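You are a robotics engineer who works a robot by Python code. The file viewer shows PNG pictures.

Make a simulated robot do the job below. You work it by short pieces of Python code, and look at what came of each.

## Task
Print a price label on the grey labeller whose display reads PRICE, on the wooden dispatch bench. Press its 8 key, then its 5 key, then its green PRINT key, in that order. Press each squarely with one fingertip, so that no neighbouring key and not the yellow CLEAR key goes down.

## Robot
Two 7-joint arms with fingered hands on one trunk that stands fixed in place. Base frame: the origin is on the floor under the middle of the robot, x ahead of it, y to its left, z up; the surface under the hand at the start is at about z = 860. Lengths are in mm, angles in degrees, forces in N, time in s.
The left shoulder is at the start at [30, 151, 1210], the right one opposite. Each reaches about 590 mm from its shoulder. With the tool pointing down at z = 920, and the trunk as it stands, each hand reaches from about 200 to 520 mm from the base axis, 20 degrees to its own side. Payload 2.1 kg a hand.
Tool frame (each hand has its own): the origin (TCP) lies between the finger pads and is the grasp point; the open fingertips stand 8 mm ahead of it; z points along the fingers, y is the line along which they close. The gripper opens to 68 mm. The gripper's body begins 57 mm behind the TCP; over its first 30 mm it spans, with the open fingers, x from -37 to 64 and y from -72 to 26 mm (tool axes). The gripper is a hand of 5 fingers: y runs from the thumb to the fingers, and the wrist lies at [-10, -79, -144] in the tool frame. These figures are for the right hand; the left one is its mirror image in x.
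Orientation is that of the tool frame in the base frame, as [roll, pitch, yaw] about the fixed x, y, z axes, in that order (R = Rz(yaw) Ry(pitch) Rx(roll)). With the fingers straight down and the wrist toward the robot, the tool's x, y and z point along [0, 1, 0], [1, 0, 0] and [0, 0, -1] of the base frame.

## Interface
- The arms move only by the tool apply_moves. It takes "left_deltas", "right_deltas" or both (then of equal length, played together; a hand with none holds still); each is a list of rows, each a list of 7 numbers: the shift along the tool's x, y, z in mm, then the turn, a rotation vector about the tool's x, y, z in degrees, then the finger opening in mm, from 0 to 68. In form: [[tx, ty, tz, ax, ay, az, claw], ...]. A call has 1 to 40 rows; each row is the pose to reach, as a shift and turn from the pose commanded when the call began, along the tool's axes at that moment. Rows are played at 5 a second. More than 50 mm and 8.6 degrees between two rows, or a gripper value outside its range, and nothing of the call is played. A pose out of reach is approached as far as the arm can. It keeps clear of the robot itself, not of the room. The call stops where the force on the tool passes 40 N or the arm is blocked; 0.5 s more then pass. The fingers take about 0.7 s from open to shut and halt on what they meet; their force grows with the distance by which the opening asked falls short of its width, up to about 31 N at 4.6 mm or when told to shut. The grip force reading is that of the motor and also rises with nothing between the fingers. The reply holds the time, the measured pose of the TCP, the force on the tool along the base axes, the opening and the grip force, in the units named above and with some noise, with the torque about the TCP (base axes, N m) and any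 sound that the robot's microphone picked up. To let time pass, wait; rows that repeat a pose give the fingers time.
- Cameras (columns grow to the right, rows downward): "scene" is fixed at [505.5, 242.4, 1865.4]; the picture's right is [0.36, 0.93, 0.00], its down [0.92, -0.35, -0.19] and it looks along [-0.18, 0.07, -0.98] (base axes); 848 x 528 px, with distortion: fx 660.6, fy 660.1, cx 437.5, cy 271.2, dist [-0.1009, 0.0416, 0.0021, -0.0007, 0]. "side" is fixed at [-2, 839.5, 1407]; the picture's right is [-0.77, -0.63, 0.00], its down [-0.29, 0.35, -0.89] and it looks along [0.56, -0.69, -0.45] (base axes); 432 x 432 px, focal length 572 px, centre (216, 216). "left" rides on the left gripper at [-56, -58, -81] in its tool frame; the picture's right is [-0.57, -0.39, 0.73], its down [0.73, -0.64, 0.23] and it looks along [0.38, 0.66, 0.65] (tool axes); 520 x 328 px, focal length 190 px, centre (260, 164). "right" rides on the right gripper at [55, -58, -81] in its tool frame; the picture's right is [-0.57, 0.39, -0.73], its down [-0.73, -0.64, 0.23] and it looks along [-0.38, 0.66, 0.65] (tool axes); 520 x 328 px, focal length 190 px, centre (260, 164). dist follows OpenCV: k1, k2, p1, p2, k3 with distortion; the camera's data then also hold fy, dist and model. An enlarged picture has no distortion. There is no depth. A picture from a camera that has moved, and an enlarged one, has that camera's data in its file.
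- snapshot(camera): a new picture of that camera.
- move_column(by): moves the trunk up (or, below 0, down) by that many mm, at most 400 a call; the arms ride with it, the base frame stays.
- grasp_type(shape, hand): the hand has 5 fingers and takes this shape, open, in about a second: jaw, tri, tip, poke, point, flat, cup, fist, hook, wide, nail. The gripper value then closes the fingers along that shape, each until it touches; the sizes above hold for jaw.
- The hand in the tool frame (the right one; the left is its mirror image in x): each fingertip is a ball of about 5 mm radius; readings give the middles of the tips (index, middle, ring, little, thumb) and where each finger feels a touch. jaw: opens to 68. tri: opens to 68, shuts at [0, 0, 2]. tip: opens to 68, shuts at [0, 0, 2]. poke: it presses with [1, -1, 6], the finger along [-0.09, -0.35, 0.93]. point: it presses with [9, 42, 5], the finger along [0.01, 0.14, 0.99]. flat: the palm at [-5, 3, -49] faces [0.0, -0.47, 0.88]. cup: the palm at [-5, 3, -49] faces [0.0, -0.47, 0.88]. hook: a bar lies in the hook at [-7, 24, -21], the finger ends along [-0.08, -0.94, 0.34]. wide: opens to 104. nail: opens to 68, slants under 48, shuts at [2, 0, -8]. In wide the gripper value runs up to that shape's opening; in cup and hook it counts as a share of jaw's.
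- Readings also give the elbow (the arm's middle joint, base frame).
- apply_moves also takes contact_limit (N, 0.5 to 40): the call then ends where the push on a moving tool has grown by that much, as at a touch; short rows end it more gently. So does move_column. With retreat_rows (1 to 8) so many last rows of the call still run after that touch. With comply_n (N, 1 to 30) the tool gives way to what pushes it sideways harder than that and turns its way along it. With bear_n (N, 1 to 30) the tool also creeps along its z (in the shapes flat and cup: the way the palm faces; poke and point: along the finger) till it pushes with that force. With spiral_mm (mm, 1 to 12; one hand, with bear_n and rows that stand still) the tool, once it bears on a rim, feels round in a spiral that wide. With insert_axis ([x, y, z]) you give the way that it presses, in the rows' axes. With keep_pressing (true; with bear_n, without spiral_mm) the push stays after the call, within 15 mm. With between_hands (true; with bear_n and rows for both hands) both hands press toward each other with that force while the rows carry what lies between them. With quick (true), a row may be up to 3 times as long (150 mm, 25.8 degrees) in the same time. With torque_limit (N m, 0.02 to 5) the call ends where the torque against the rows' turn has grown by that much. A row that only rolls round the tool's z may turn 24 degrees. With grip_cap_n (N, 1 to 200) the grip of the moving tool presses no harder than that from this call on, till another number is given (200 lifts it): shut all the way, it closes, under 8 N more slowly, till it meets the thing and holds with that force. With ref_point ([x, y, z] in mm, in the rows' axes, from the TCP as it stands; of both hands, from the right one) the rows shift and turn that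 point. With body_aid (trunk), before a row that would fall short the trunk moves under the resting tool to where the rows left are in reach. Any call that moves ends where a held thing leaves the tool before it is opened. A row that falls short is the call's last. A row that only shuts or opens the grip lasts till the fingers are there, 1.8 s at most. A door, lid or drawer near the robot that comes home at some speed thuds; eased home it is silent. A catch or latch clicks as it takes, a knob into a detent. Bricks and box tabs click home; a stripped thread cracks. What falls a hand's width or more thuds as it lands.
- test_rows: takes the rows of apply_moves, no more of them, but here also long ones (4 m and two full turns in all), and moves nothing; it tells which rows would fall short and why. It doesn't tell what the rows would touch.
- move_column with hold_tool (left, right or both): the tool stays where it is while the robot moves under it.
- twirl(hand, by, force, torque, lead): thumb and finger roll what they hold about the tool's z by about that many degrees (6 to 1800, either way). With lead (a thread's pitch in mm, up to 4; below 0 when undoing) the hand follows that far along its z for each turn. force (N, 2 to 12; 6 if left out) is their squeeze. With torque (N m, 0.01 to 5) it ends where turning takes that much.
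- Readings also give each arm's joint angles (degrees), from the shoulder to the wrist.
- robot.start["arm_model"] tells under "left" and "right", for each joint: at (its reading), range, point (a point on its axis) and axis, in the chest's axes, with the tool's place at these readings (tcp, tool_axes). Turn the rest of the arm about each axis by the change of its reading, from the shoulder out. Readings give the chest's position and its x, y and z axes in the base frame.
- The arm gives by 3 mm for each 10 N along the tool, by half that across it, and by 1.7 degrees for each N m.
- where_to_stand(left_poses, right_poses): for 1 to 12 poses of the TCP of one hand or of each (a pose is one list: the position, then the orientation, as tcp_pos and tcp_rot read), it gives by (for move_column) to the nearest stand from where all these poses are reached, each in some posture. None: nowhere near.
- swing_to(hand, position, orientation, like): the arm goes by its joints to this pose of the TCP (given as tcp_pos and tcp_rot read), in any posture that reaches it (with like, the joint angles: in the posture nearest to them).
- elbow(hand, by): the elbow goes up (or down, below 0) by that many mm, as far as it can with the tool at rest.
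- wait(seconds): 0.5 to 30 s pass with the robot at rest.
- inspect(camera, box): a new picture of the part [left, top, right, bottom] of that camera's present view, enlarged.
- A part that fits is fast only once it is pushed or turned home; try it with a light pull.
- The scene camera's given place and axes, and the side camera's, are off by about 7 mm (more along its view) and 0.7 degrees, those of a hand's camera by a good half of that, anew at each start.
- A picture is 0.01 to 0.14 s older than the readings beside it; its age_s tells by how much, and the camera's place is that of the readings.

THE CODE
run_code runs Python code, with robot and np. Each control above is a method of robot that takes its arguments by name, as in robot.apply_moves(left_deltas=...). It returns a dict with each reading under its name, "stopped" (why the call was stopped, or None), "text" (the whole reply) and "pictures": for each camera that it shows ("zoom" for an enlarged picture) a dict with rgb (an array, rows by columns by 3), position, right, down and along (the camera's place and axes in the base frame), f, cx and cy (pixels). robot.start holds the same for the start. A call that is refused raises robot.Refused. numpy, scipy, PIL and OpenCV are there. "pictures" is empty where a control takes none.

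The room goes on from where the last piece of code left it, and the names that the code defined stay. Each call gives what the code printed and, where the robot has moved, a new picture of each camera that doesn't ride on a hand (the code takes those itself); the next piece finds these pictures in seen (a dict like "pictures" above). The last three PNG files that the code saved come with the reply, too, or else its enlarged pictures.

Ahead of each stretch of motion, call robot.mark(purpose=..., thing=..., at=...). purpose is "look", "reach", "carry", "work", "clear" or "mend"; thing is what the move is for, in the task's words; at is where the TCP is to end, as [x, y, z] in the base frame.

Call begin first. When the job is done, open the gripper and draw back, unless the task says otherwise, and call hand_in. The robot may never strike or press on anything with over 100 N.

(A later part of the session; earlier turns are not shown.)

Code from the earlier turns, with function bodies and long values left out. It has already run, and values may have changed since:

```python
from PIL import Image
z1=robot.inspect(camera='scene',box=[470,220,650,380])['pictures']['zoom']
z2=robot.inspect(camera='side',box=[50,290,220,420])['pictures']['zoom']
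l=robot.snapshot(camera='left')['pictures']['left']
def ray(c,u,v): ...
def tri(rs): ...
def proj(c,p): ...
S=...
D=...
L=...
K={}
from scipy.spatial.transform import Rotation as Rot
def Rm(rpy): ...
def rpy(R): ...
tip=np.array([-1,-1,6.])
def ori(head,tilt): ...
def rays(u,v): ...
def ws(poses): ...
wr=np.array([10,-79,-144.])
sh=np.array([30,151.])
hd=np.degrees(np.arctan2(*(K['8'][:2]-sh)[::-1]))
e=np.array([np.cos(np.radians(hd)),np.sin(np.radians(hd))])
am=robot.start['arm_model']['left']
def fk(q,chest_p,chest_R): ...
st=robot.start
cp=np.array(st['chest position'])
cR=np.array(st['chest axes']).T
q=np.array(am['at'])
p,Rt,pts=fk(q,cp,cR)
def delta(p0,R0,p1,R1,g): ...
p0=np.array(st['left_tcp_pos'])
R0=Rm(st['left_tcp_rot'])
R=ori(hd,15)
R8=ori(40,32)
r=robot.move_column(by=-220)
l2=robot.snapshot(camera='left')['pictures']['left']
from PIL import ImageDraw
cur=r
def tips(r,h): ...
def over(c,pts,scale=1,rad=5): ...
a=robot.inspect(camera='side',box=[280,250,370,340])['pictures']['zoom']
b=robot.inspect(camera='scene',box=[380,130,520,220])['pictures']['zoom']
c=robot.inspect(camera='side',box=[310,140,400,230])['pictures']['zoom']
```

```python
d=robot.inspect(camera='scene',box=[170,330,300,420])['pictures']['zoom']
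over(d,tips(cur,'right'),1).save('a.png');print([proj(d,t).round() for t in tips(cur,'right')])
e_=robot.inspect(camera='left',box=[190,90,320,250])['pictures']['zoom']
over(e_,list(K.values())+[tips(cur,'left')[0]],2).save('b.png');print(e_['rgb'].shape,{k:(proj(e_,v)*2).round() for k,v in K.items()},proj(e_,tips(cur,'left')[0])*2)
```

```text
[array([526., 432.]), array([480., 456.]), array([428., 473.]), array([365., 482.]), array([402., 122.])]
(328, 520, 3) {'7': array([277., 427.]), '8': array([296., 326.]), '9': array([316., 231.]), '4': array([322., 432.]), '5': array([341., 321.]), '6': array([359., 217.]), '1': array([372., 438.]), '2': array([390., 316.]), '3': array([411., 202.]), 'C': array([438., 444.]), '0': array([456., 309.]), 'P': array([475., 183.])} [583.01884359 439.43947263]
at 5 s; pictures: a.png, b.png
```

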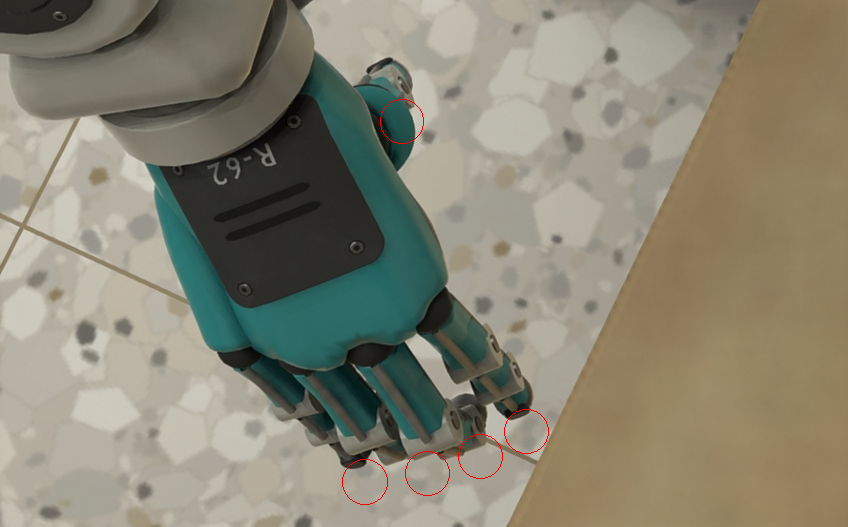

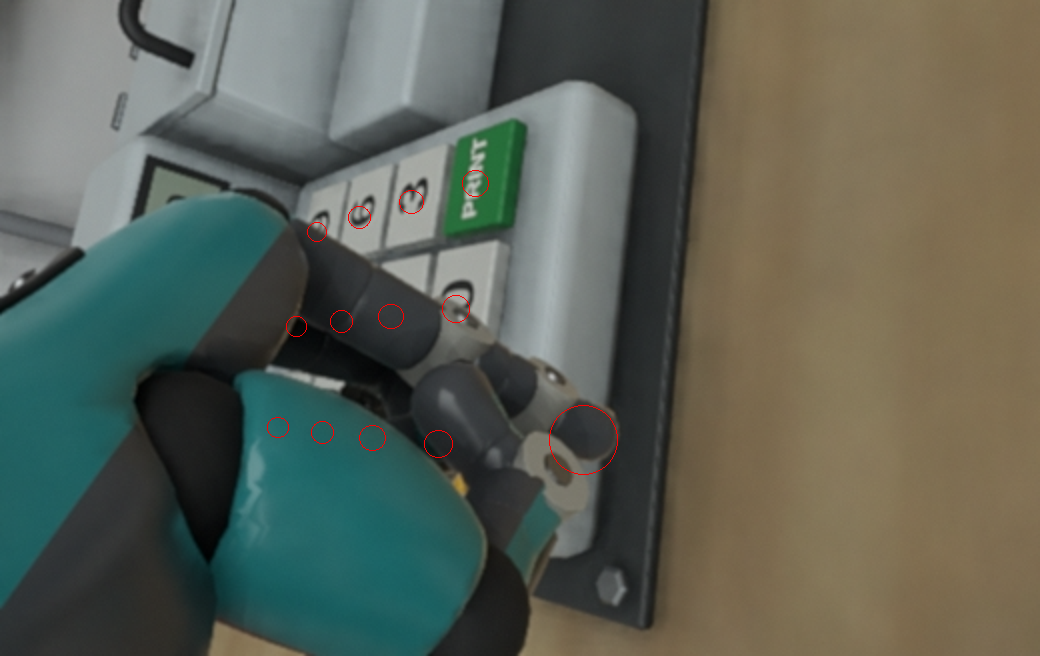

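```python
from scipy.optimize import least_squares
grid={'7':(0,-1),'8':(0,0),'9':(0,1),'4':(-1,-1),'5':(-1,0),'6':(-1,1),'1':(-2,-1),'2':(-2,0),'3':(-2,1),'C':(-3,-1),'0':(-3,0),'P':(-3,1)}
def keyp(x,k):
    yaw=np.radians(x[3]);u=np.array([np.cos(yaw),np.sin(yaw),0]);v=np.array([np.sin(yaw),-np.cos(yaw),0])
    return x[:3]+u*grid[k][0]*x[4]+v*grid[k][1]*x[5]
def adj(c,e):
    B=np.array([c['right'],c['down'],c['along']]).T
    B2=B@Rot.from_rotvec(np.radians(e[3:])).as_matrix()
    return dict(c,position=c['position']+B@e[:3],right=B2[:,0],down=B2[:,1],along=B2[:,2])
h2=lambda p:(p[0]/2-.25,p[1]/2-.25)
obs=[]  # cam index, cam, key or point, uv, sigma px
for k in S:
    obs+= [(0,z1,k,S[k],1.5),(1,z2,k,h2(D[k]),1.5),(2,l,k,h2(L[k]),0.8)]
for k,uv in {'P':(478,179),'3':(415,196),'6':(363,212)}.items(): obs.append((2,e_,k,h2(uv),1.5))
tl=tips(cur,'left');tr=tips(cur,'right')
obs+=[(1,a,tl[0],h2((411,632)),4),(1,c,tr[0],h2((170,520)),4),(1,c,tr[4],h2((568,628)),4),
      (0,d,tr[0],(514,397),6),(0,d,tr[4],(390,80),6),(0,d,tr[3],(353,448),6),(0,b,tl[0],(333,336),10),(2,e_,tl[0],h2((586,431)),3)]
def res(x):
    out=[]
    for i,cm,k,uv,s in obs:
        P=keyp(x,k) if isinstance(k,str) else k
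        out+=list((proj(adj(cm,x[6+6*i:12+6*i]),P)-uv)/s)
    for i,(sp,sa) in enumerate([(4.5,.45),(4.5,.45),(2.5,.3)]):
        out+=list(x[6+6*i:12+6*i]/np.array([sp,sp,sp*1.5,sa,sa,sa]))
    return np.array(out)
x0=np.r_[K['8'],45,43.7,49.7,np.zeros(18)]
s=least_squares(res,x0);X=s.x
print(X[:6].round(1),X[6:].reshape(3,6).round(2),np.sqrt(np.mean(s.fun**2)))
print(np.sqrt(np.diag(np.linalg.inv(s.jac.T@s.jac)))[:6].round(2))
K2={k:keyp(X,k) for k in grid}
for k in '85P':print(k,K2[k].round(1))
p0=np.array(cur['left_tcp_pos']);R0=Rm(cur['left_tcp_rot'])
for tilt in (24,27,30,33):
    R=ori(40,tilt)
    tp=np.array([-0.6,1,1.5])
    rows=[delta(p0,R0,K2['8']+[0,0,5+h]-R@tp,R,0) for h in (35,0,-12)]
    w=K2['8']+[0,0,5]-R@tp+R@wr
    print(tilt,w.round(),np.linalg.norm(w-[52,150,990]).round(),robot.test_rows(left_deltas=rows)['text'])
```

```text
[490.5 507.1 918.9  45.1  44.   49.9] [[ 0.52  2.95 -2.6  -0.39  0.23  0.21]
 [-1.31 -2.15  1.05  0.18 -0.16 -0.31]
 [-0.77  0.18 -4.32 -0.14  0.15  0.05]] 0.3507466665493003
[1.43 1.41 1.36 0.2  0.21 0.25]
8 [490.5 507.1 918.9]
5 [459.5 476.  918.9]
P [432.8 378.4 918.9]
24 [ 382.  430. 1024.] 435.0 left hand would fall short: row 1, 2, 3 (row 1: the arm is stretched; short by 13.0 mm and 2.0 degrees; no clear posture reaches the last pose from here; with body_aid the robot looks for a place from which the rows are in reach)
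left fingertips at the last pose, as now bent (base frame): [[490.0, 506.0, 911.0], [472.0, 500.0, 939.0], [462.0, 506.0, 943.0], [455.0, 511.0, 947.0], [481.0, 494.0, 936.0]]
27 [ 379.  427. 1017.] 429.0 left hand would fall short: row 1 (row 1: the arm is stretched; short by 5.0 mm and 1.0 degrees; no clear posture reaches the last pose from here; with body_aid the robot looks for a place from which the rows are in reach)
left fingertips at the last pose, as now bent (base frame): [[490.0, 506.0, 911.0], [471.0, 500.0, 938.0], [461.0, 505.0, 942.0], [453.0, 509.0, 946.0], [480.0, 494.0, 935.0]]
30 [ 375.  424. 1010.] 424.0 every row is in reach
left fingertips at the last pose, as now bent (base frame): [[490.0, 506.0, 911.0], [470.0, 499.0, 937.0], [460.0, 504.0, 941.0], [452.0, 508.0, 945.0], [479.0, 493.0, 934.0]]
33 [ 372.  421. 1002.] 419.0 every row is in reach
left fingertips at the last pose, as now bent (base frame): [[490.0, 506.0, 911.0], [469.0, 498.0, 936.0], [459.0, 503.0, 939.0], [451.0, 507.0, 943.0], [478.0, 492.0, 934.0]]
at 5 s; pictures: scene, side
```

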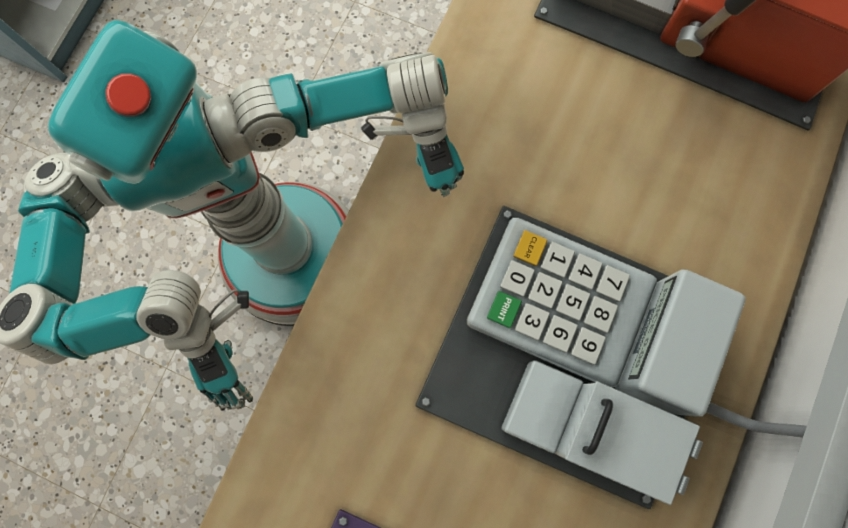

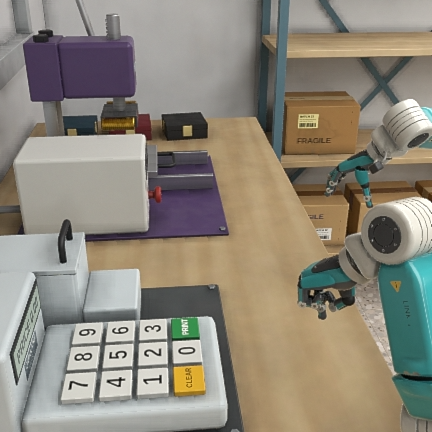

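```python
aa=adj(a,X[12:18]);ee=adj(e_,X[18:24])
tp=np.array([-0.6,1,1.5])
parts={}
for n,ua,ue,rad in [('thumbIP',(503,550),(556,470),6),('thumbMCP',(660,478),(480,590),8)]:
    P,err=tri([ray(aa,*h2(ua)),ray(ee,*h2(ue))]);parts[n]=(R0.T@(P-p0),rad);print(n,parts[n],err)
for n,ua,xx,rad in [('littlePIP',(210,528),33,5),('littleDIP',(330,538),30,5)]:
    o,dd=ray(aa,*h2(ua));o=R0.T@(o-p0);dd=R0.T@dd;P=o+dd*(xx-o[0])/dd[0];parts[n]=(P,rad);print(n,P)
parts['cam']=(np.array([-56,-58,-81.]),18);parts['wrist']=(wr,40)
for tilt in (22,28,32,35):
    R=ori(40,tilt)
    print(tilt,{n:round(float((R@(P-tp))[2]+5-rad),1) for n,(P,rad) in parts.items()})
def path(pa,Ra,pb,Rb,n,lift=None):
    rv=Rot.from_matrix(Ra.T@Rb).as_rotvec();out=[]
    for i in range(1,n+1):
        t=i/n;s_=0.5*t+0.5*(3*t*t-2*t**3)
        p=pa+(pb-pa)*s_
        if lift is not None:p=p+[0,0,lift(s_)]
        out.append((p,Ra@Rot.from_rotvec(rv*s_).as_matrix()))
    return out
R8=ori(40,32)
def tcp_for(k,h,R): return K2[k]+[0,0,5+h]-R@tp
pb=tcp_for('8',20,R8)
P=path(p0,R0,pb,R8,11,lambda s:22*np.sin(np.pi*s)*s)
rows=[delta(p0,R0,p,R,0) for p,R in P]
print(np.array([p for p,R in P]).round())
print(robot.test_rows(left_deltas=rows+[delta(p0,R0,tcp_for('8',-10,R8),R8,0)])['text'])
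```

```text
thumbIP (array([ -2.9774421 ,  -9.38123187, -13.10367331]), 6) [0.6, 0.6]
thumbMCP (array([ -2.84235248, -27.23485802, -32.60823773]), 8) [0.3, 0.3]
littlePIP [ 33.          10.75184666 -27.47535634]
littleDIP [ 30.          -3.17078907 -30.86494468]
22 {'thumbIP': 8.7, 'thumbMCP': 18.0, 'littlePIP': 30.5, 'littleDIP': 28.4, 'cam': 41.4, 'wrist': 69.9}
28 {'thumbIP': 7.0, 'thumbMCP': 13.9, 'littlePIP': 30.2, 'littleDIP': 26.6, 'cam': 32.1, 'wrist': 55.9}
32 {'thumbIP': 5.9, 'thumbMCP': 11.0, 'littlePIP': 29.7, 'littleDIP': 25.2, 'cam': 25.7, 'wrist': 46.0}
35 {'thumbIP': 5.0, 'thumbMCP': 8.7, 'littlePIP': 29.3, 'littleDIP': 24.1, 'cam': 20.7, 'wrist': 38.3}
[[ 262.  350. 1002.]
 [ 281.  362.  999.]
 [ 303.  378.  995.]
 [ 328.  395.  992.]
 [ 355.  414.  988.]
 [ 382.  433.  984.]
 [ 409.  451.  978.]
 [ 434.  469.  970.]
 [ 457.  484.  961.]
 [ 475.  497.  952.]
 [ 489.  507.  945.]]
every row is in reach
left fingertips at the last pose, as now bent (base frame): [[490.0, 506.0, 913.0], [469.0, 498.0, 939.0], [459.0, 504.0, 942.0], [451.0, 507.0, 946.0], [478.0, 492.0, 936.0]]
at 5 s; pictures: scene, side
```

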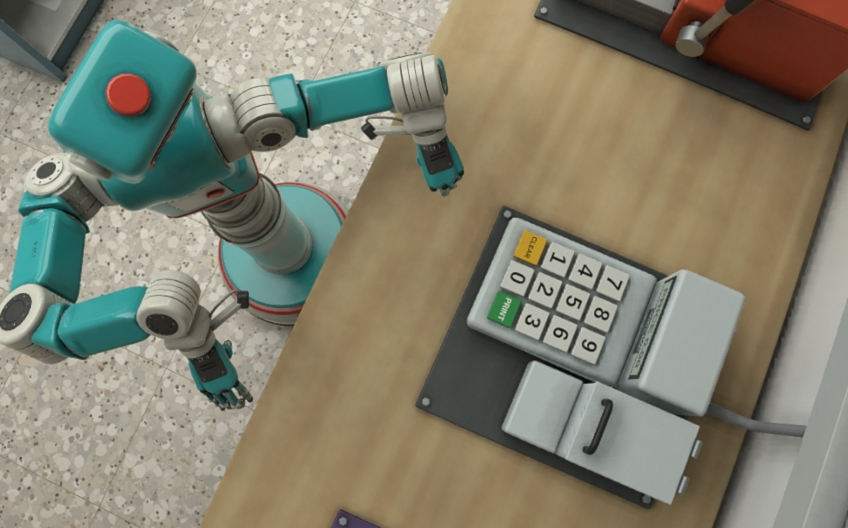

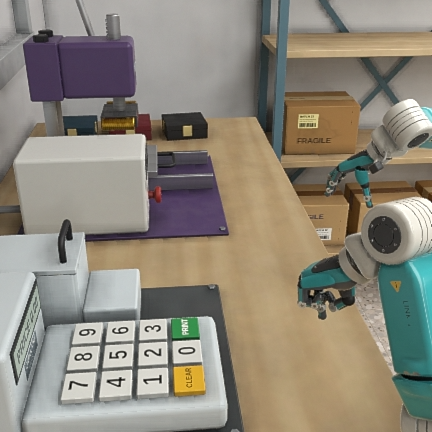

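```python
R8=ori(43,31)
pb=tcp_for('8',18,R8)
P=path(p0,R0,pb,R8,11,lambda s:22*np.sin(np.pi*s)*s)
rows=[delta(p0,R0,p,R,0) for p,R in P]
t=robot.test_rows(left_deltas=rows+[delta(p0,R0,tcp_for('8',-8,R8),R8,0)])['text'];print(t)
assert t.startswith('every row')
robot.mark(purpose='reach',thing='8 key of the labeller',at=[float(x) for x in pb.round()])
cur=robot.apply_moves(left_deltas=rows);print(cur['text']);print(pb,rpy(R8),tips(cur,'left')[0])
def look(r,box_s=[30,270,220,432]):
    T=tips(r,'left')[0]
    a=adj(robot.inspect(camera='side',box=box_s)['pictures']['zoom'],X[12:18])
    over(a,[T,[T[0],T[1],K2['8'][2]]],2,rad=3).save('a.png')
    b=adj(robot.inspect(camera='scene',box=[470,220,690,400])['pictures']['zoom'],X[6:12])
    over(b,[T,[T[0],T[1],K2['8'][2]]],1,rad=3).save('b.png')
    c=adj(robot.snapshot(camera='left')['pictures']['left'],X[18:24])
    over(c,[T]+list(K2.values()),2,rad=2).save('c.png')
look(cur)
```

```text
every row is in reach
left fingertips at the last pose, as now bent (base frame): [[490.0, 506.0, 915.0], [470.0, 497.0, 941.0], [460.0, 502.0, 944.0], [452.0, 506.0, 948.0], [479.0, 492.0, 938.0]]
clock: 7.7
left_tcp_pos: [491.8, 509.3, 940.0]
left_tcp_rot: [149.2, -0.3, 133.2]
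left_force: [-0.1, -0.1, 0.0]
left_moment: [-0.01, 0.0, -0.01]
left_width: 0.0
left_gripper_force: 0.1
left_shape: poke
left_fingertips: [[-0.6, 1.0, 1.5], [4.9, -3.0, -30.5], [17.0, -4.3, -35.7], [24.8, -5.8, -40.9], [-4.1, -2.2, -26.7]]
left_joint angles: [-60.7, 131.7, 37.0, 28.0, 91.3, -23.1, 41.1]
left_elbow: [207.1, 304.7, 1023.0]
right_tcp_pos: [391.5, 7.1, 994.3]
right_tcp_rot: [-179.9, 0.1, 90.0]
right_force: [0.4, 0.1, -0.3]
right_moment: [0.01, 0.01, -0.02]
right_width: 67.3
right_gripper_force: 0.1
right_shape: jaw
right_fingertips: [[5.2, 38.4, 2.0], [-6.4, 39.8, 2.7], [-17.8, 39.4, -0.3], [-28.0, 37.3, -12.3], [0.0, -38.7, 1.8]]
right_joint angles: [120.1, 16.6, -77.6, 92.0, -104.9, 98.1, -107.3]
right_elbow: [254.7, -191.0, 1071.3]
left joints allow a turn about the tool's z of: [0.0, -10.0]
trunk travel left (down, up): [-230.0, 674.0]
chest position: [38.6, 2.7, 990.3]
chest axes: [[0.9881, -0.0003, -0.1538], [0.0, 1.0, -0.0019], [0.1538, 0.0019, 0.9881]]
[488.94743216 506.47208867 942.64764389] [149.   0. 133.] [493.39398942 509.97936292 939.22047208]
Traceback (most recent call last):
  File "code13", line 18, in <module>
    look(cur)
    ~~~~^^^^^
  File "code13", line 17, in look
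    over(c,[T]+list(K2.values()),2,rad=2).save('c.png')
    ~~~~^^^^^^^^^^^^^^^^^^^^^^^^^^^^^^^^^
  File "code9", line 11, in over
    d.ellipse([u-rr,v-rr,u+rr,v+rr],outline=(255,0,0))
    ~~~~~~~~~^^^^^^^^^^^^^^^^^^^^^^^^^^^^^^^^^^^^^^^^^
ValueError: x1 must be greater than or equal to x0
at 8 s; pictures: scene, side, a.png, b.png
```

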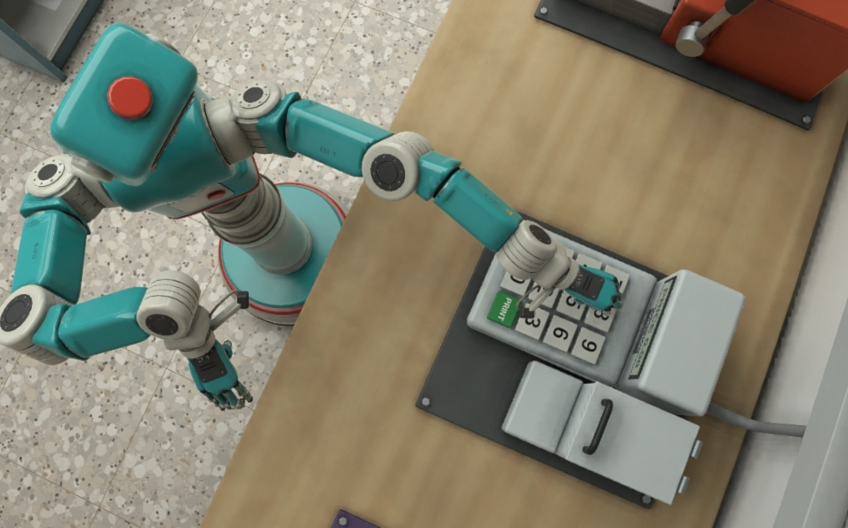

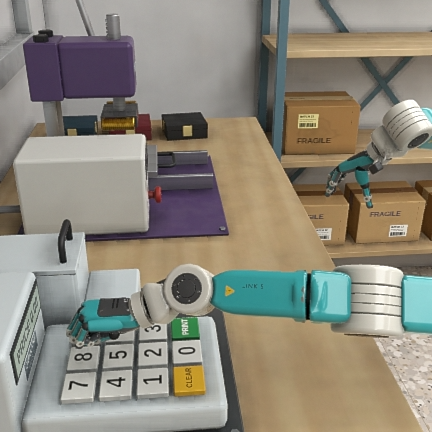

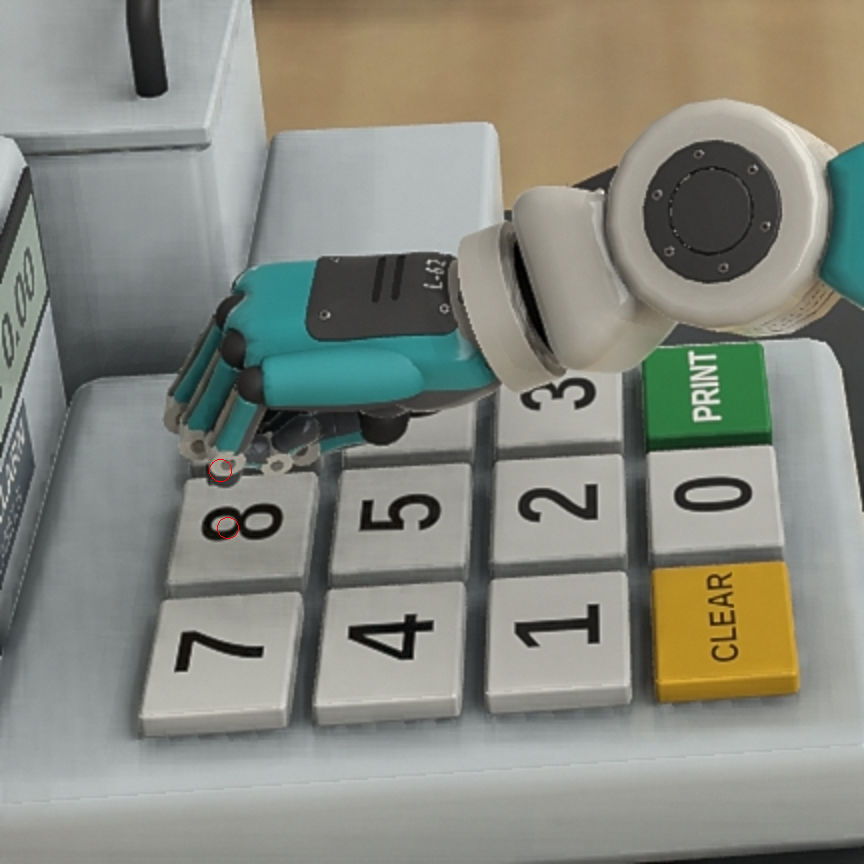

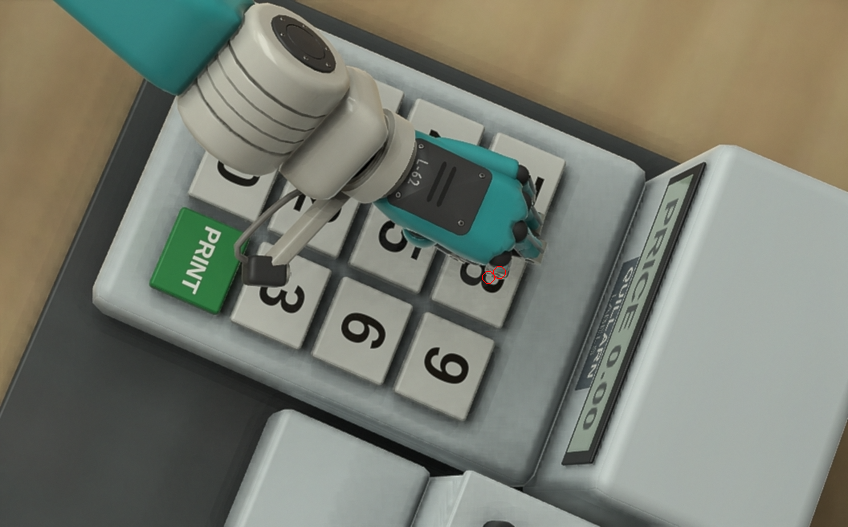

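```python
def over(c,pts,scale=1,rad=5):
    im=Image.fromarray(c['rgb']).resize((c['rgb'].shape[1]*scale,c['rgb'].shape[0]*scale),Image.BICUBIC);d=ImageDraw.Draw(im)
    for p in pts:
        p=np.array(p);z=(p-c['position'])@c['along']
        if z<10: continue
        u,v=(proj(c,p)+.5)*scale-.5; rr=rad*c['f']*scale/z
        d.ellipse([u-rr,v-rr,u+rr,v+rr],outline=(255,0,0))
    return im
T=tips(cur,'left')[0]
c=adj(robot.snapshot(camera='left')['pictures']['left'],X[18:24])
over(c,[T]+list(K2.values()),2,rad=2).save('c.png')
p0=np.array(cur['left_tcp_pos']);R0=Rm(cur['left_tcp_rot'])
rows=[delta(p0,R0,p0+[-1.5,-1.5,-h],R0,0) for h in (5,10,15,20,25)]
print(robot.test_rows(left_deltas=rows)['text'])
```

```text
every row is in reach
left fingertips at the last pose, as now bent (base frame): [[488.0, 505.0, 916.0], [469.0, 496.0, 942.0], [458.0, 501.0, 945.0], [450.0, 504.0, 949.0], [478.0, 490.0, 939.0]]
at 8 s; pictures: scene, side, c.png
```

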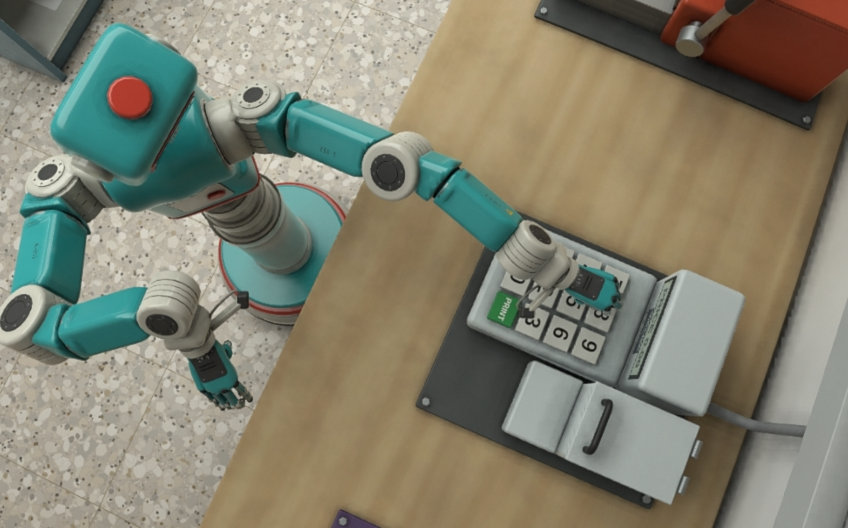

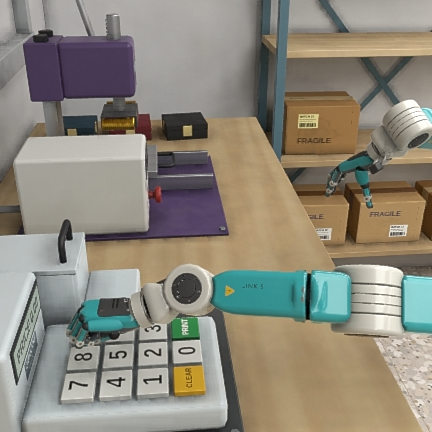

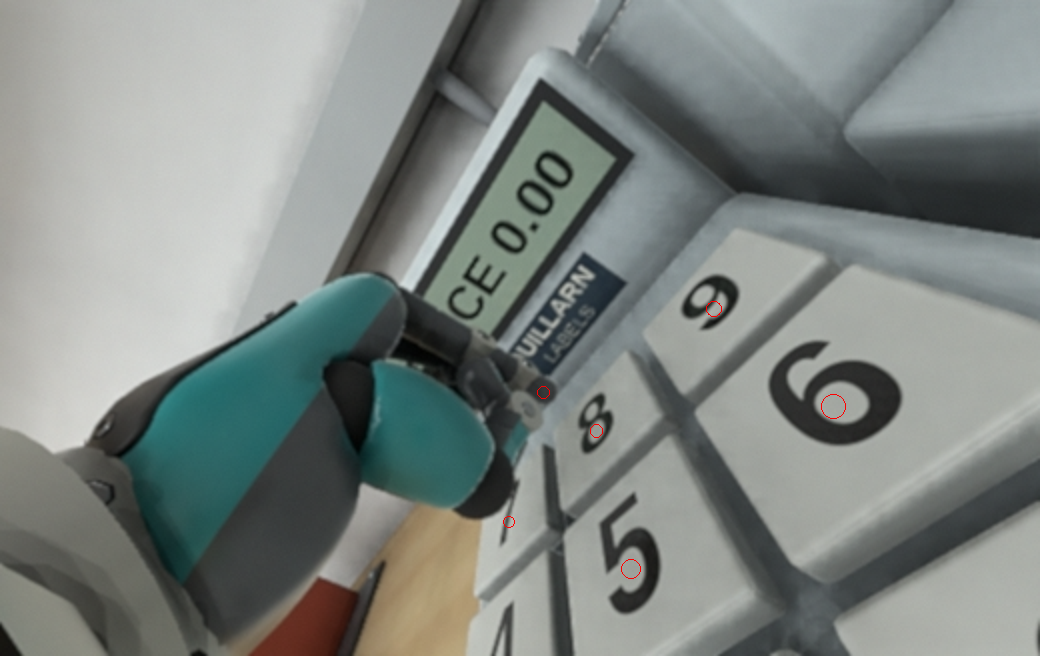

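```python
def press(k,name,lim=7,depth=9,off=(0,0),up=(10,22)):
    global cur
    p0=np.array(cur['left_tcp_pos']);R0=Rm(cur['left_tcp_rot']);T=tips(cur,'left')[0]
    gap=T[2]-5-K2[k][2];dxy=K2[k][:2]+off-T[:2]
    n=max(1,int(np.ceil((gap-3)/5)))
    ds=[np.r_[dxy*(i/n),-(gap-3)*i/n] for i in range(1,n+1)]
    ds+=[np.r_[dxy,-gap-h] for h in np.arange(-1.5,depth+.01,1.5)]
    ds+=[ds[-1]+[0,0,u] for u in up]
    robot.mark(purpose='work',thing=name,at=[float(x) for x in (p0+np.r_[dxy,-gap-3]).round()])
    cur=robot.apply_moves(left_deltas=[delta(p0,R0,p0+d_,R0,0) for d_ in ds],contact_limit=lim,retreat_rows=len(up))
    print(gap,dxy);print(cur['text']);print(tips(cur,'left')[0])
press('8','8 key of the labeller',off=(1.5,1.5))
c=robot.snapshot(camera='left')['pictures']['left'];over(c,[],2).save('c.png')
```

```text
15.343541072033872 [-1.34545326 -1.33461709]
clock: 11.3
left_tcp_pos: [490.4, 507.6, 937.6]
left_tcp_rot: [149.2, -0.4, 133.2]
left_force: [0.0, -0.4, 0.7]
left_moment: [0.0, 0.02, -0.01]
left_width: 0.0
left_gripper_force: 0.1
left_shape: poke
left_fingertips: [[-2.0, -0.2, 1.8], [4.9, -3.0, -30.5], [17.0, -4.3, -35.7], [24.8, -5.8, -40.9], [-4.1, -2.2, -26.7]]
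left_joint angles: [-58.1, 130.6, 33.4, 32.8, 86.2, -22.5, 48.2]
left_elbow: [201.2, 306.4, 1027.1]
right_tcp_pos: [391.5, 7.1, 994.2]
right_tcp_rot: [-179.9, 0.1, 90.0]
right_force: [-0.3, 0.0, -0.3]
right_moment: [-0.02, -0.01, -0.01]
right_width: 67.3
right_gripper_force: 0.1
right_shape: jaw
right_fingertips: [[5.2, 38.4, 2.0], [-6.4, 39.8, 2.7], [-17.8, 39.4, -0.3], [-28.0, 37.3, -12.3], [0.0, -38.7, 1.8]]
right_joint angles: [120.1, 16.6, -77.6, 92.0, -104.9, 98.0, -107.3]
right_elbow: [254.7, -191.0, 1071.3]
left joints allow a turn about the tool's z of: [0.0, -20.0]
trunk travel left (down, up): [-230.0, 674.0]
chest position: [38.6, 2.7, 990.2]
chest axes: [[0.9881, -0.0003, -0.1538], [0.0, 1.0, -0.0019], [0.1538, 0.0019, 0.9881]]
heard: click
[492.30782526 506.6638196  935.93754127]
at 11 s; pictures: scene, side, c.png
```

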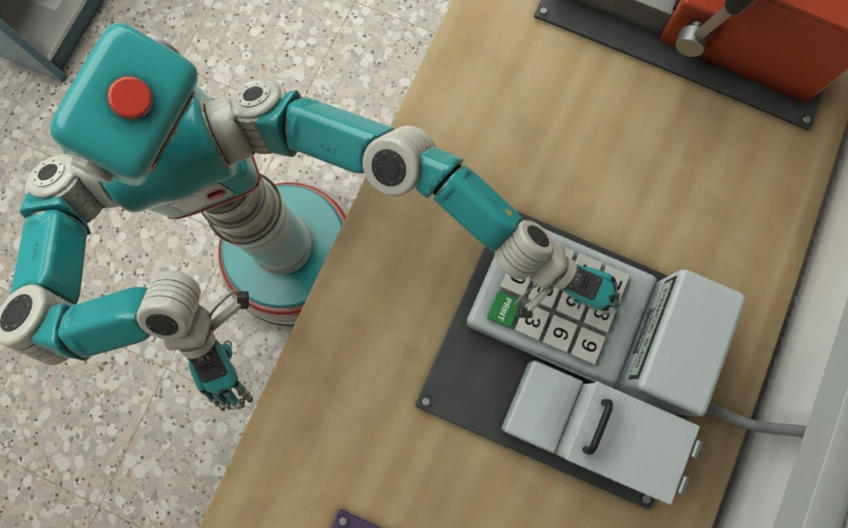

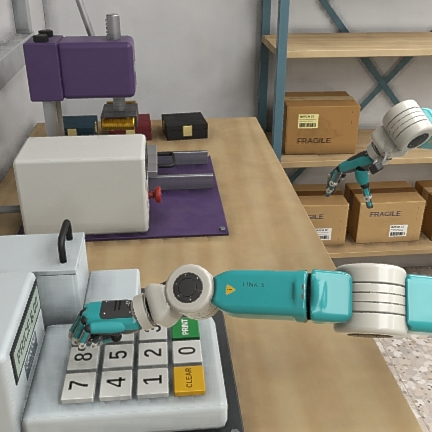

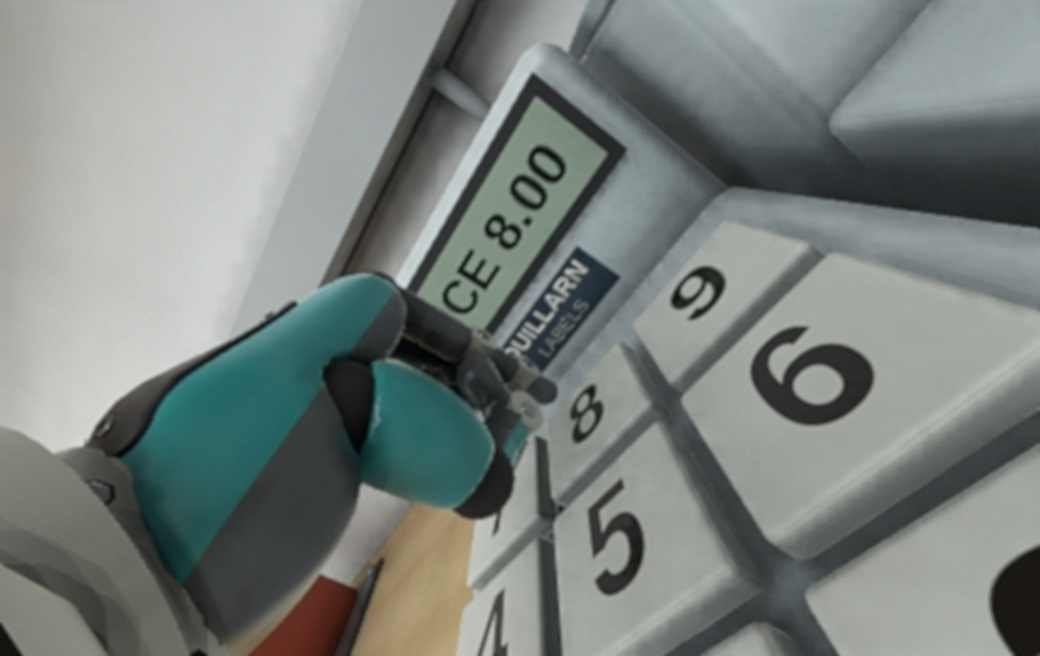

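```python
def goto(k,name,R1,n,h=13,arc=6):
    global cur
    p0=np.array(cur['left_tcp_pos']);R0=Rm(cur['left_tcp_rot']);t=np.array(cur['left_fingertips'][0])
    pb=K2[k]+[0,0,5+h]-R1@t
    P=path(p0,R0,pb,R1,n,lambda s:arc*np.sin(np.pi*s))
    rows=[delta(p0,R0,p,R,0) for p,R in P]
    tt=robot.test_rows(left_deltas=rows+[delta(p0,R0,pb-[0,0,h+10],R1,0)])['text'];print(tt)
    assert tt.startswith('every row')
    robot.mark(purpose='reach',thing=name,at=[float(x) for x in pb.round()])
    cur=robot.apply_moves(left_deltas=rows)
    T=tips(cur,'left')[0]
    print(cur['stopped'],cur['left_tcp_pos'],cur['left_tcp_rot'],cur['left_elbow'],cur['left_force'],T-K2[k])
    return T-K2[k]
print(cur['stopped'])
err=goto('5','5 key of the labeller',ori(43,21),4)
assert np.linalg.norm(err[:2])<5 and err[2]>12 and not cur['stopped']
press('5','5 key of the labeller',off=(0.5,0.5),up=(11,24))
c=robot.snapshot(camera='left')['pictures']['left'];over(c,[],2).save('c.png')
```

```text
None
every row is in reach
left fingertips at the last pose, as now bent (base frame): [[456.0, 473.0, 916.0], [440.0, 469.0, 945.0], [429.0, 474.0, 949.0], [422.0, 478.0, 953.0], [448.0, 463.0, 942.0]]
None [455.4, 472.6, 940.8] [158.7, 0.3, 132.9] [157.0, 327.2, 1064.7] [0.1, 0.7, 0.7] [-2.39380071 -4.52137988 20.18387044]
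Traceback (most recent call last):
  File "code16", line 17, in <module>
    assert np.linalg.norm(err[:2])<5 and err[2]>12 and not cur['stopped']
           ^^^^^^^^^^^^^^^^^^^^^^^^^^^^^^^^^^^^^^^^^^^^^^^^^^^^^^^^^^^^^^
AssertionError
at 13 s; pictures: scene, side
```

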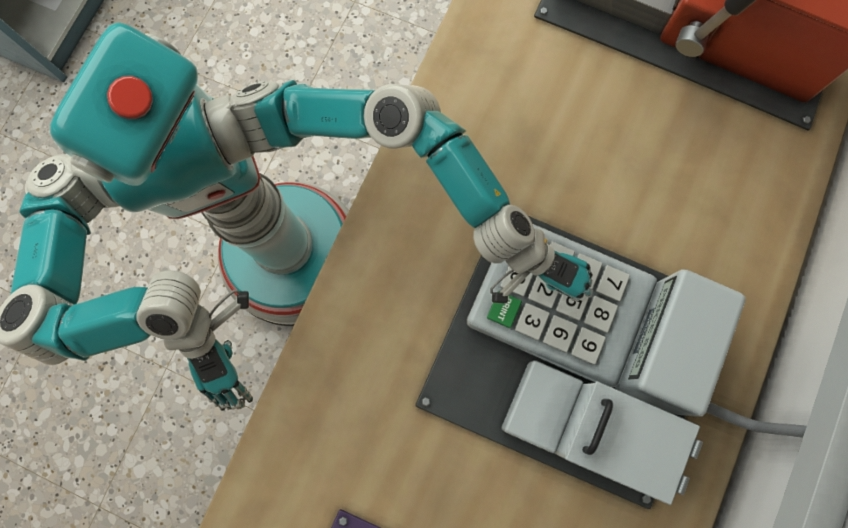

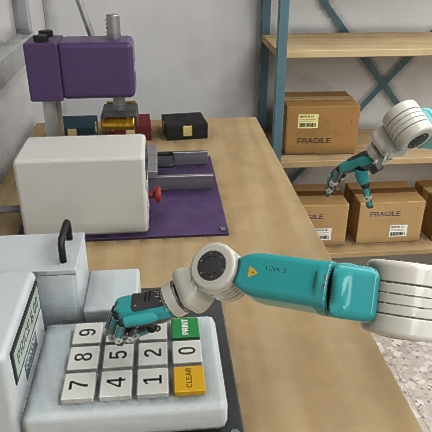

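```python
print(cur['left_fingertips'])
press('5','5 key of the labeller',off=(0.5,0.5),up=(11,24))
c=robot.snapshot(camera='left')['pictures']['left'];over(c,[],2).save('c.png')
```

```text
[[-2.0, -0.2, 1.8], [4.9, -3.0, -30.5], [17.0, -4.3, -35.7], [24.8, -5.8, -40.9], [-4.1, -2.2, -26.7]]
15.183870444493323 [2.89380071 5.02137988]
clock: 17.0
left_tcp_pos: [456.9, 479.2, 941.4]
left_tcp_rot: [158.7, 0.3, 132.9]
left_force: [0.1, -0.2, -0.2]
left_moment: [-0.01, -0.02, -0.01]
left_width: 0.0
left_gripper_force: 0.1
left_shape: poke
left_fingertips: [[-2.0, -0.2, 1.8], [4.9, -3.0, -30.5], [17.0, -4.3, -35.7], [24.8, -5.8, -40.9], [-4.1, -2.2, -26.7]]
left_joint angles: [-38.1, 123.1, 27.2, 56.6, 79.2, -36.1, 52.6]
left_elbow: [165.8, 326.1, 1059.6]
right_tcp_pos: [391.5, 7.1, 994.2]
right_tcp_rot: [-179.9, 0.1, 90.0]
right_force: [0.4, -0.1, -0.2]
right_moment: [0.0, -0.03, -0.04]
right_width: 67.3
right_gripper_force: 0.2
right_shape: jaw
right_fingertips: [[5.2, 38.4, 2.0], [-6.4, 39.8, 2.7], [-17.8, 39.4, -0.3], [-28.0, 37.3, -12.3], [0.0, -38.7, 1.8]]
right_joint angles: [120.0, 16.6, -77.6, 91.9, -104.9, 98.0, -107.4]
right_elbow: [252.4, -187.9, 1073.4]
left joints allow a turn about the tool's z of: [10.0, -40.0]
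trunk travel left (down, up): [-230.0, 674.0]
chest position: [38.4, 2.8, 990.3]
chest axes: [[0.9881, -0.0003, -0.1536], [0.0, 1.0, -0.002], [0.1536, 0.0019, 0.9881]]
heard: click
[458.61013343 478.04646973 939.66080146]
at 17 s; pictures: scene, side, c.png
```

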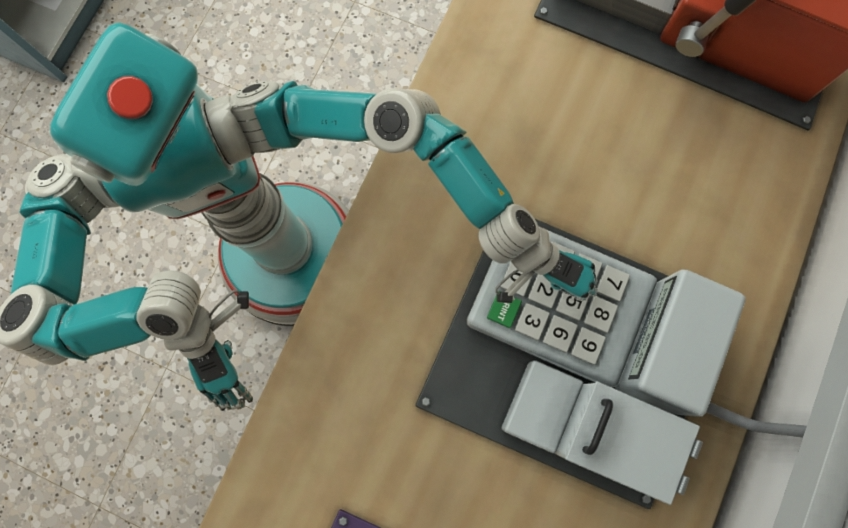

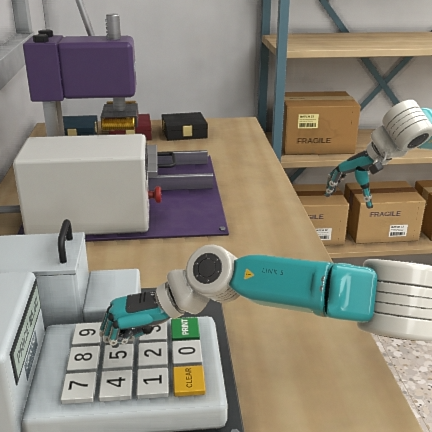

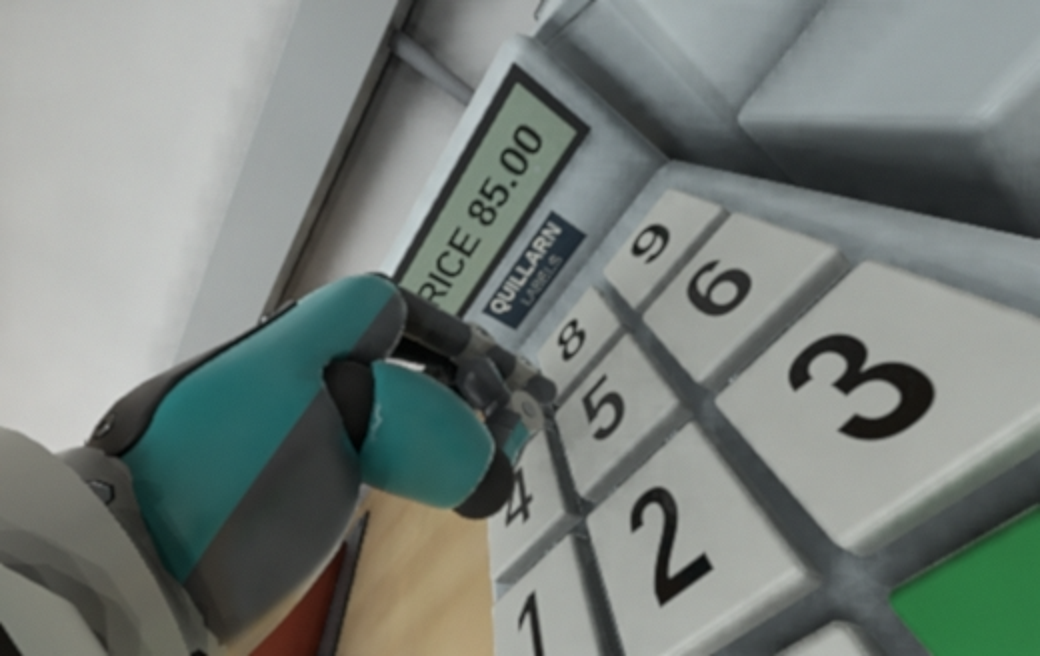

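```python
err=goto('P','green PRINT key of the labeller',ori(40,20),5,h=13,arc=10)
look(cur,[110,250,290,430])
```

```text
every row is in reach
left fingertips at the last pose, as now bent (base frame): [[433.0, 378.0, 913.0], [417.0, 375.0, 943.0], [407.0, 381.0, 947.0], [400.0, 386.0, 951.0], [425.0, 369.0, 939.0]]
None [431.8, 380.1, 938.6] [160.0, 0.2, 130.2] [126.4, 336.5, 1082.4] [0.4, 0.5, -0.3] [ 1.89583577  1.43017651 18.55199003]
at 19 s; pictures: scene, side, a.png, b.png, c.png
```

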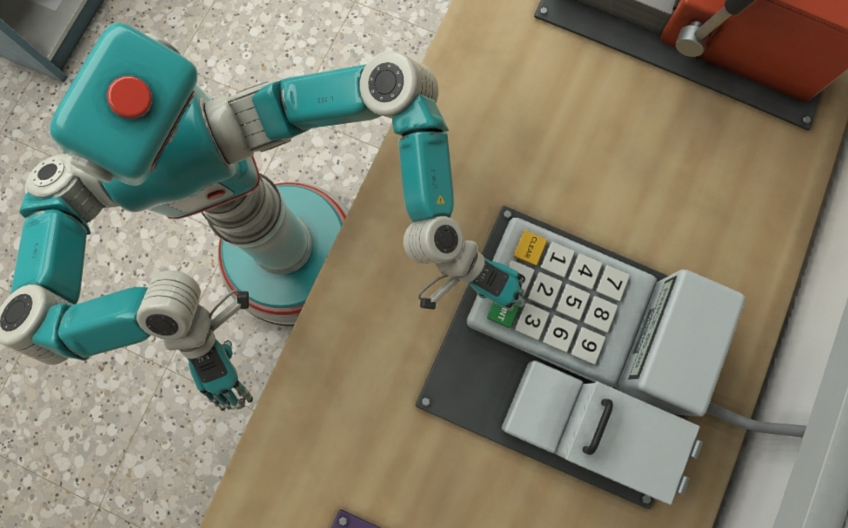

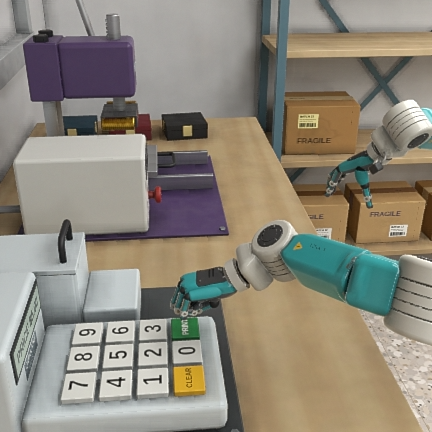

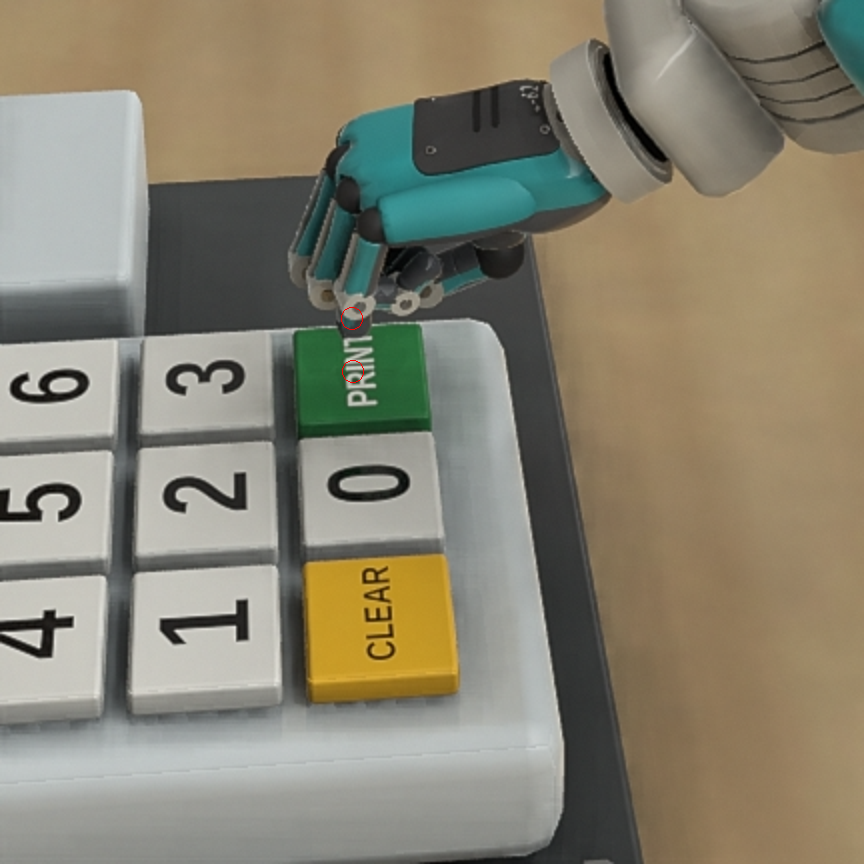

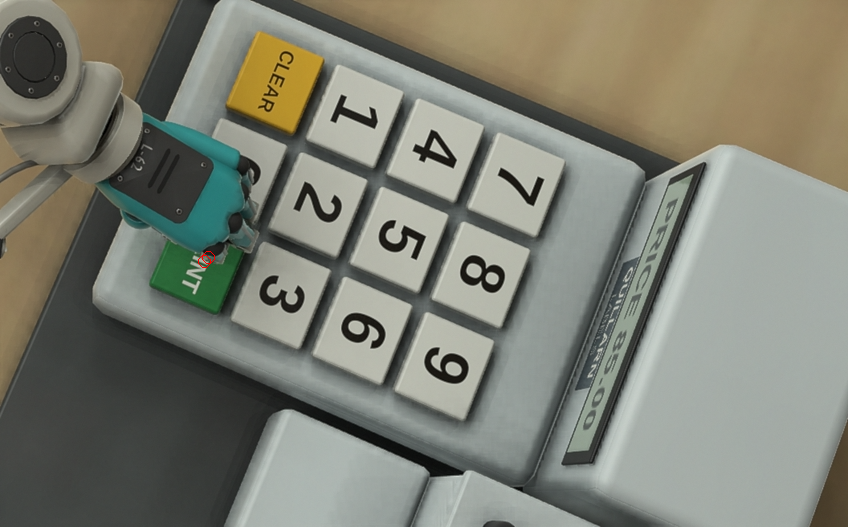

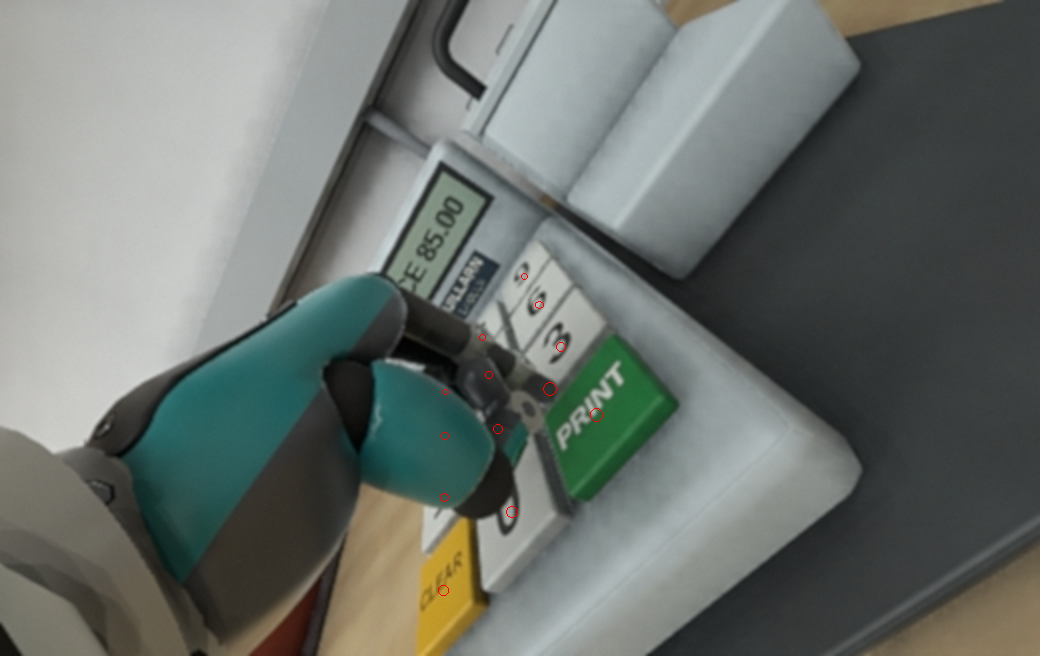

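```python
press('P','green PRINT key of the labeller',off=(0,0),up=(11,26))
c=robot.snapshot(camera='left')['pictures']['left'];over(c,[],2).save('c.png')
b=robot.inspect(camera='scene',box=[440,220,760,520])['pictures']['zoom'];over(b,[]).save('b.png')
```

```text
13.551990033062907 [-1.89583577 -1.43017651]
clock: 22.1
left_tcp_pos: [428.9, 377.4, 948.3]
left_tcp_rot: [160.0, 0.2, 130.2]
left_force: [-0.1, 0.0, 1.0]
left_moment: [0.01, 0.0, 0.0]
left_width: 0.0
left_gripper_force: 0.0
left_shape: poke
left_fingertips: [[-1.7, -1.9, 0.9], [4.9, -3.0, -30.5], [17.0, -4.3, -35.7], [24.8, -5.8, -40.9], [-4.1, -2.2, -26.7]]
left_joint angles: [-16.8, 119.5, 20.9, 96.5, 58.9, -56.4, 79.4]
left_elbow: [122.5, 336.5, 1080.0]
right_tcp_pos: [391.4, 6.9, 994.3]
right_tcp_rot: [-179.9, 0.1, 90.0]
right_force: [-0.2, 0.2, -0.4]
right_moment: [-0.02, 0.01, 0.01]
right_width: 67.3
right_gripper_force: 0.1
right_shape: jaw
right_fingertips: [[5.2, 38.4, 2.0], [-6.4, 39.8, 2.7], [-17.8, 39.4, -0.3], [-28.0, 37.3, -12.3], [0.0, -38.7, 1.8]]
right_joint angles: [120.0, 16.5, -77.7, 91.8, -104.9, 98.0, -107.4]
right_elbow: [252.4, -187.9, 1073.4]
left joints allow a turn about the tool's z of: [100.0, -90.0]
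a touch in row 10; it went on from row 12
trunk travel left (down, up): [-229.0, 674.0]
chest position: [38.1, 2.4, 990.3]
chest axes: [[0.9882, -0.0003, -0.1533], [0.0, 1.0, -0.0016], [0.1533, 0.0015, 0.9882]]
heard: click
[428.87205762 375.14384038 946.81038159]
at 22 s; pictures: scene, side, c.png, b.png
```

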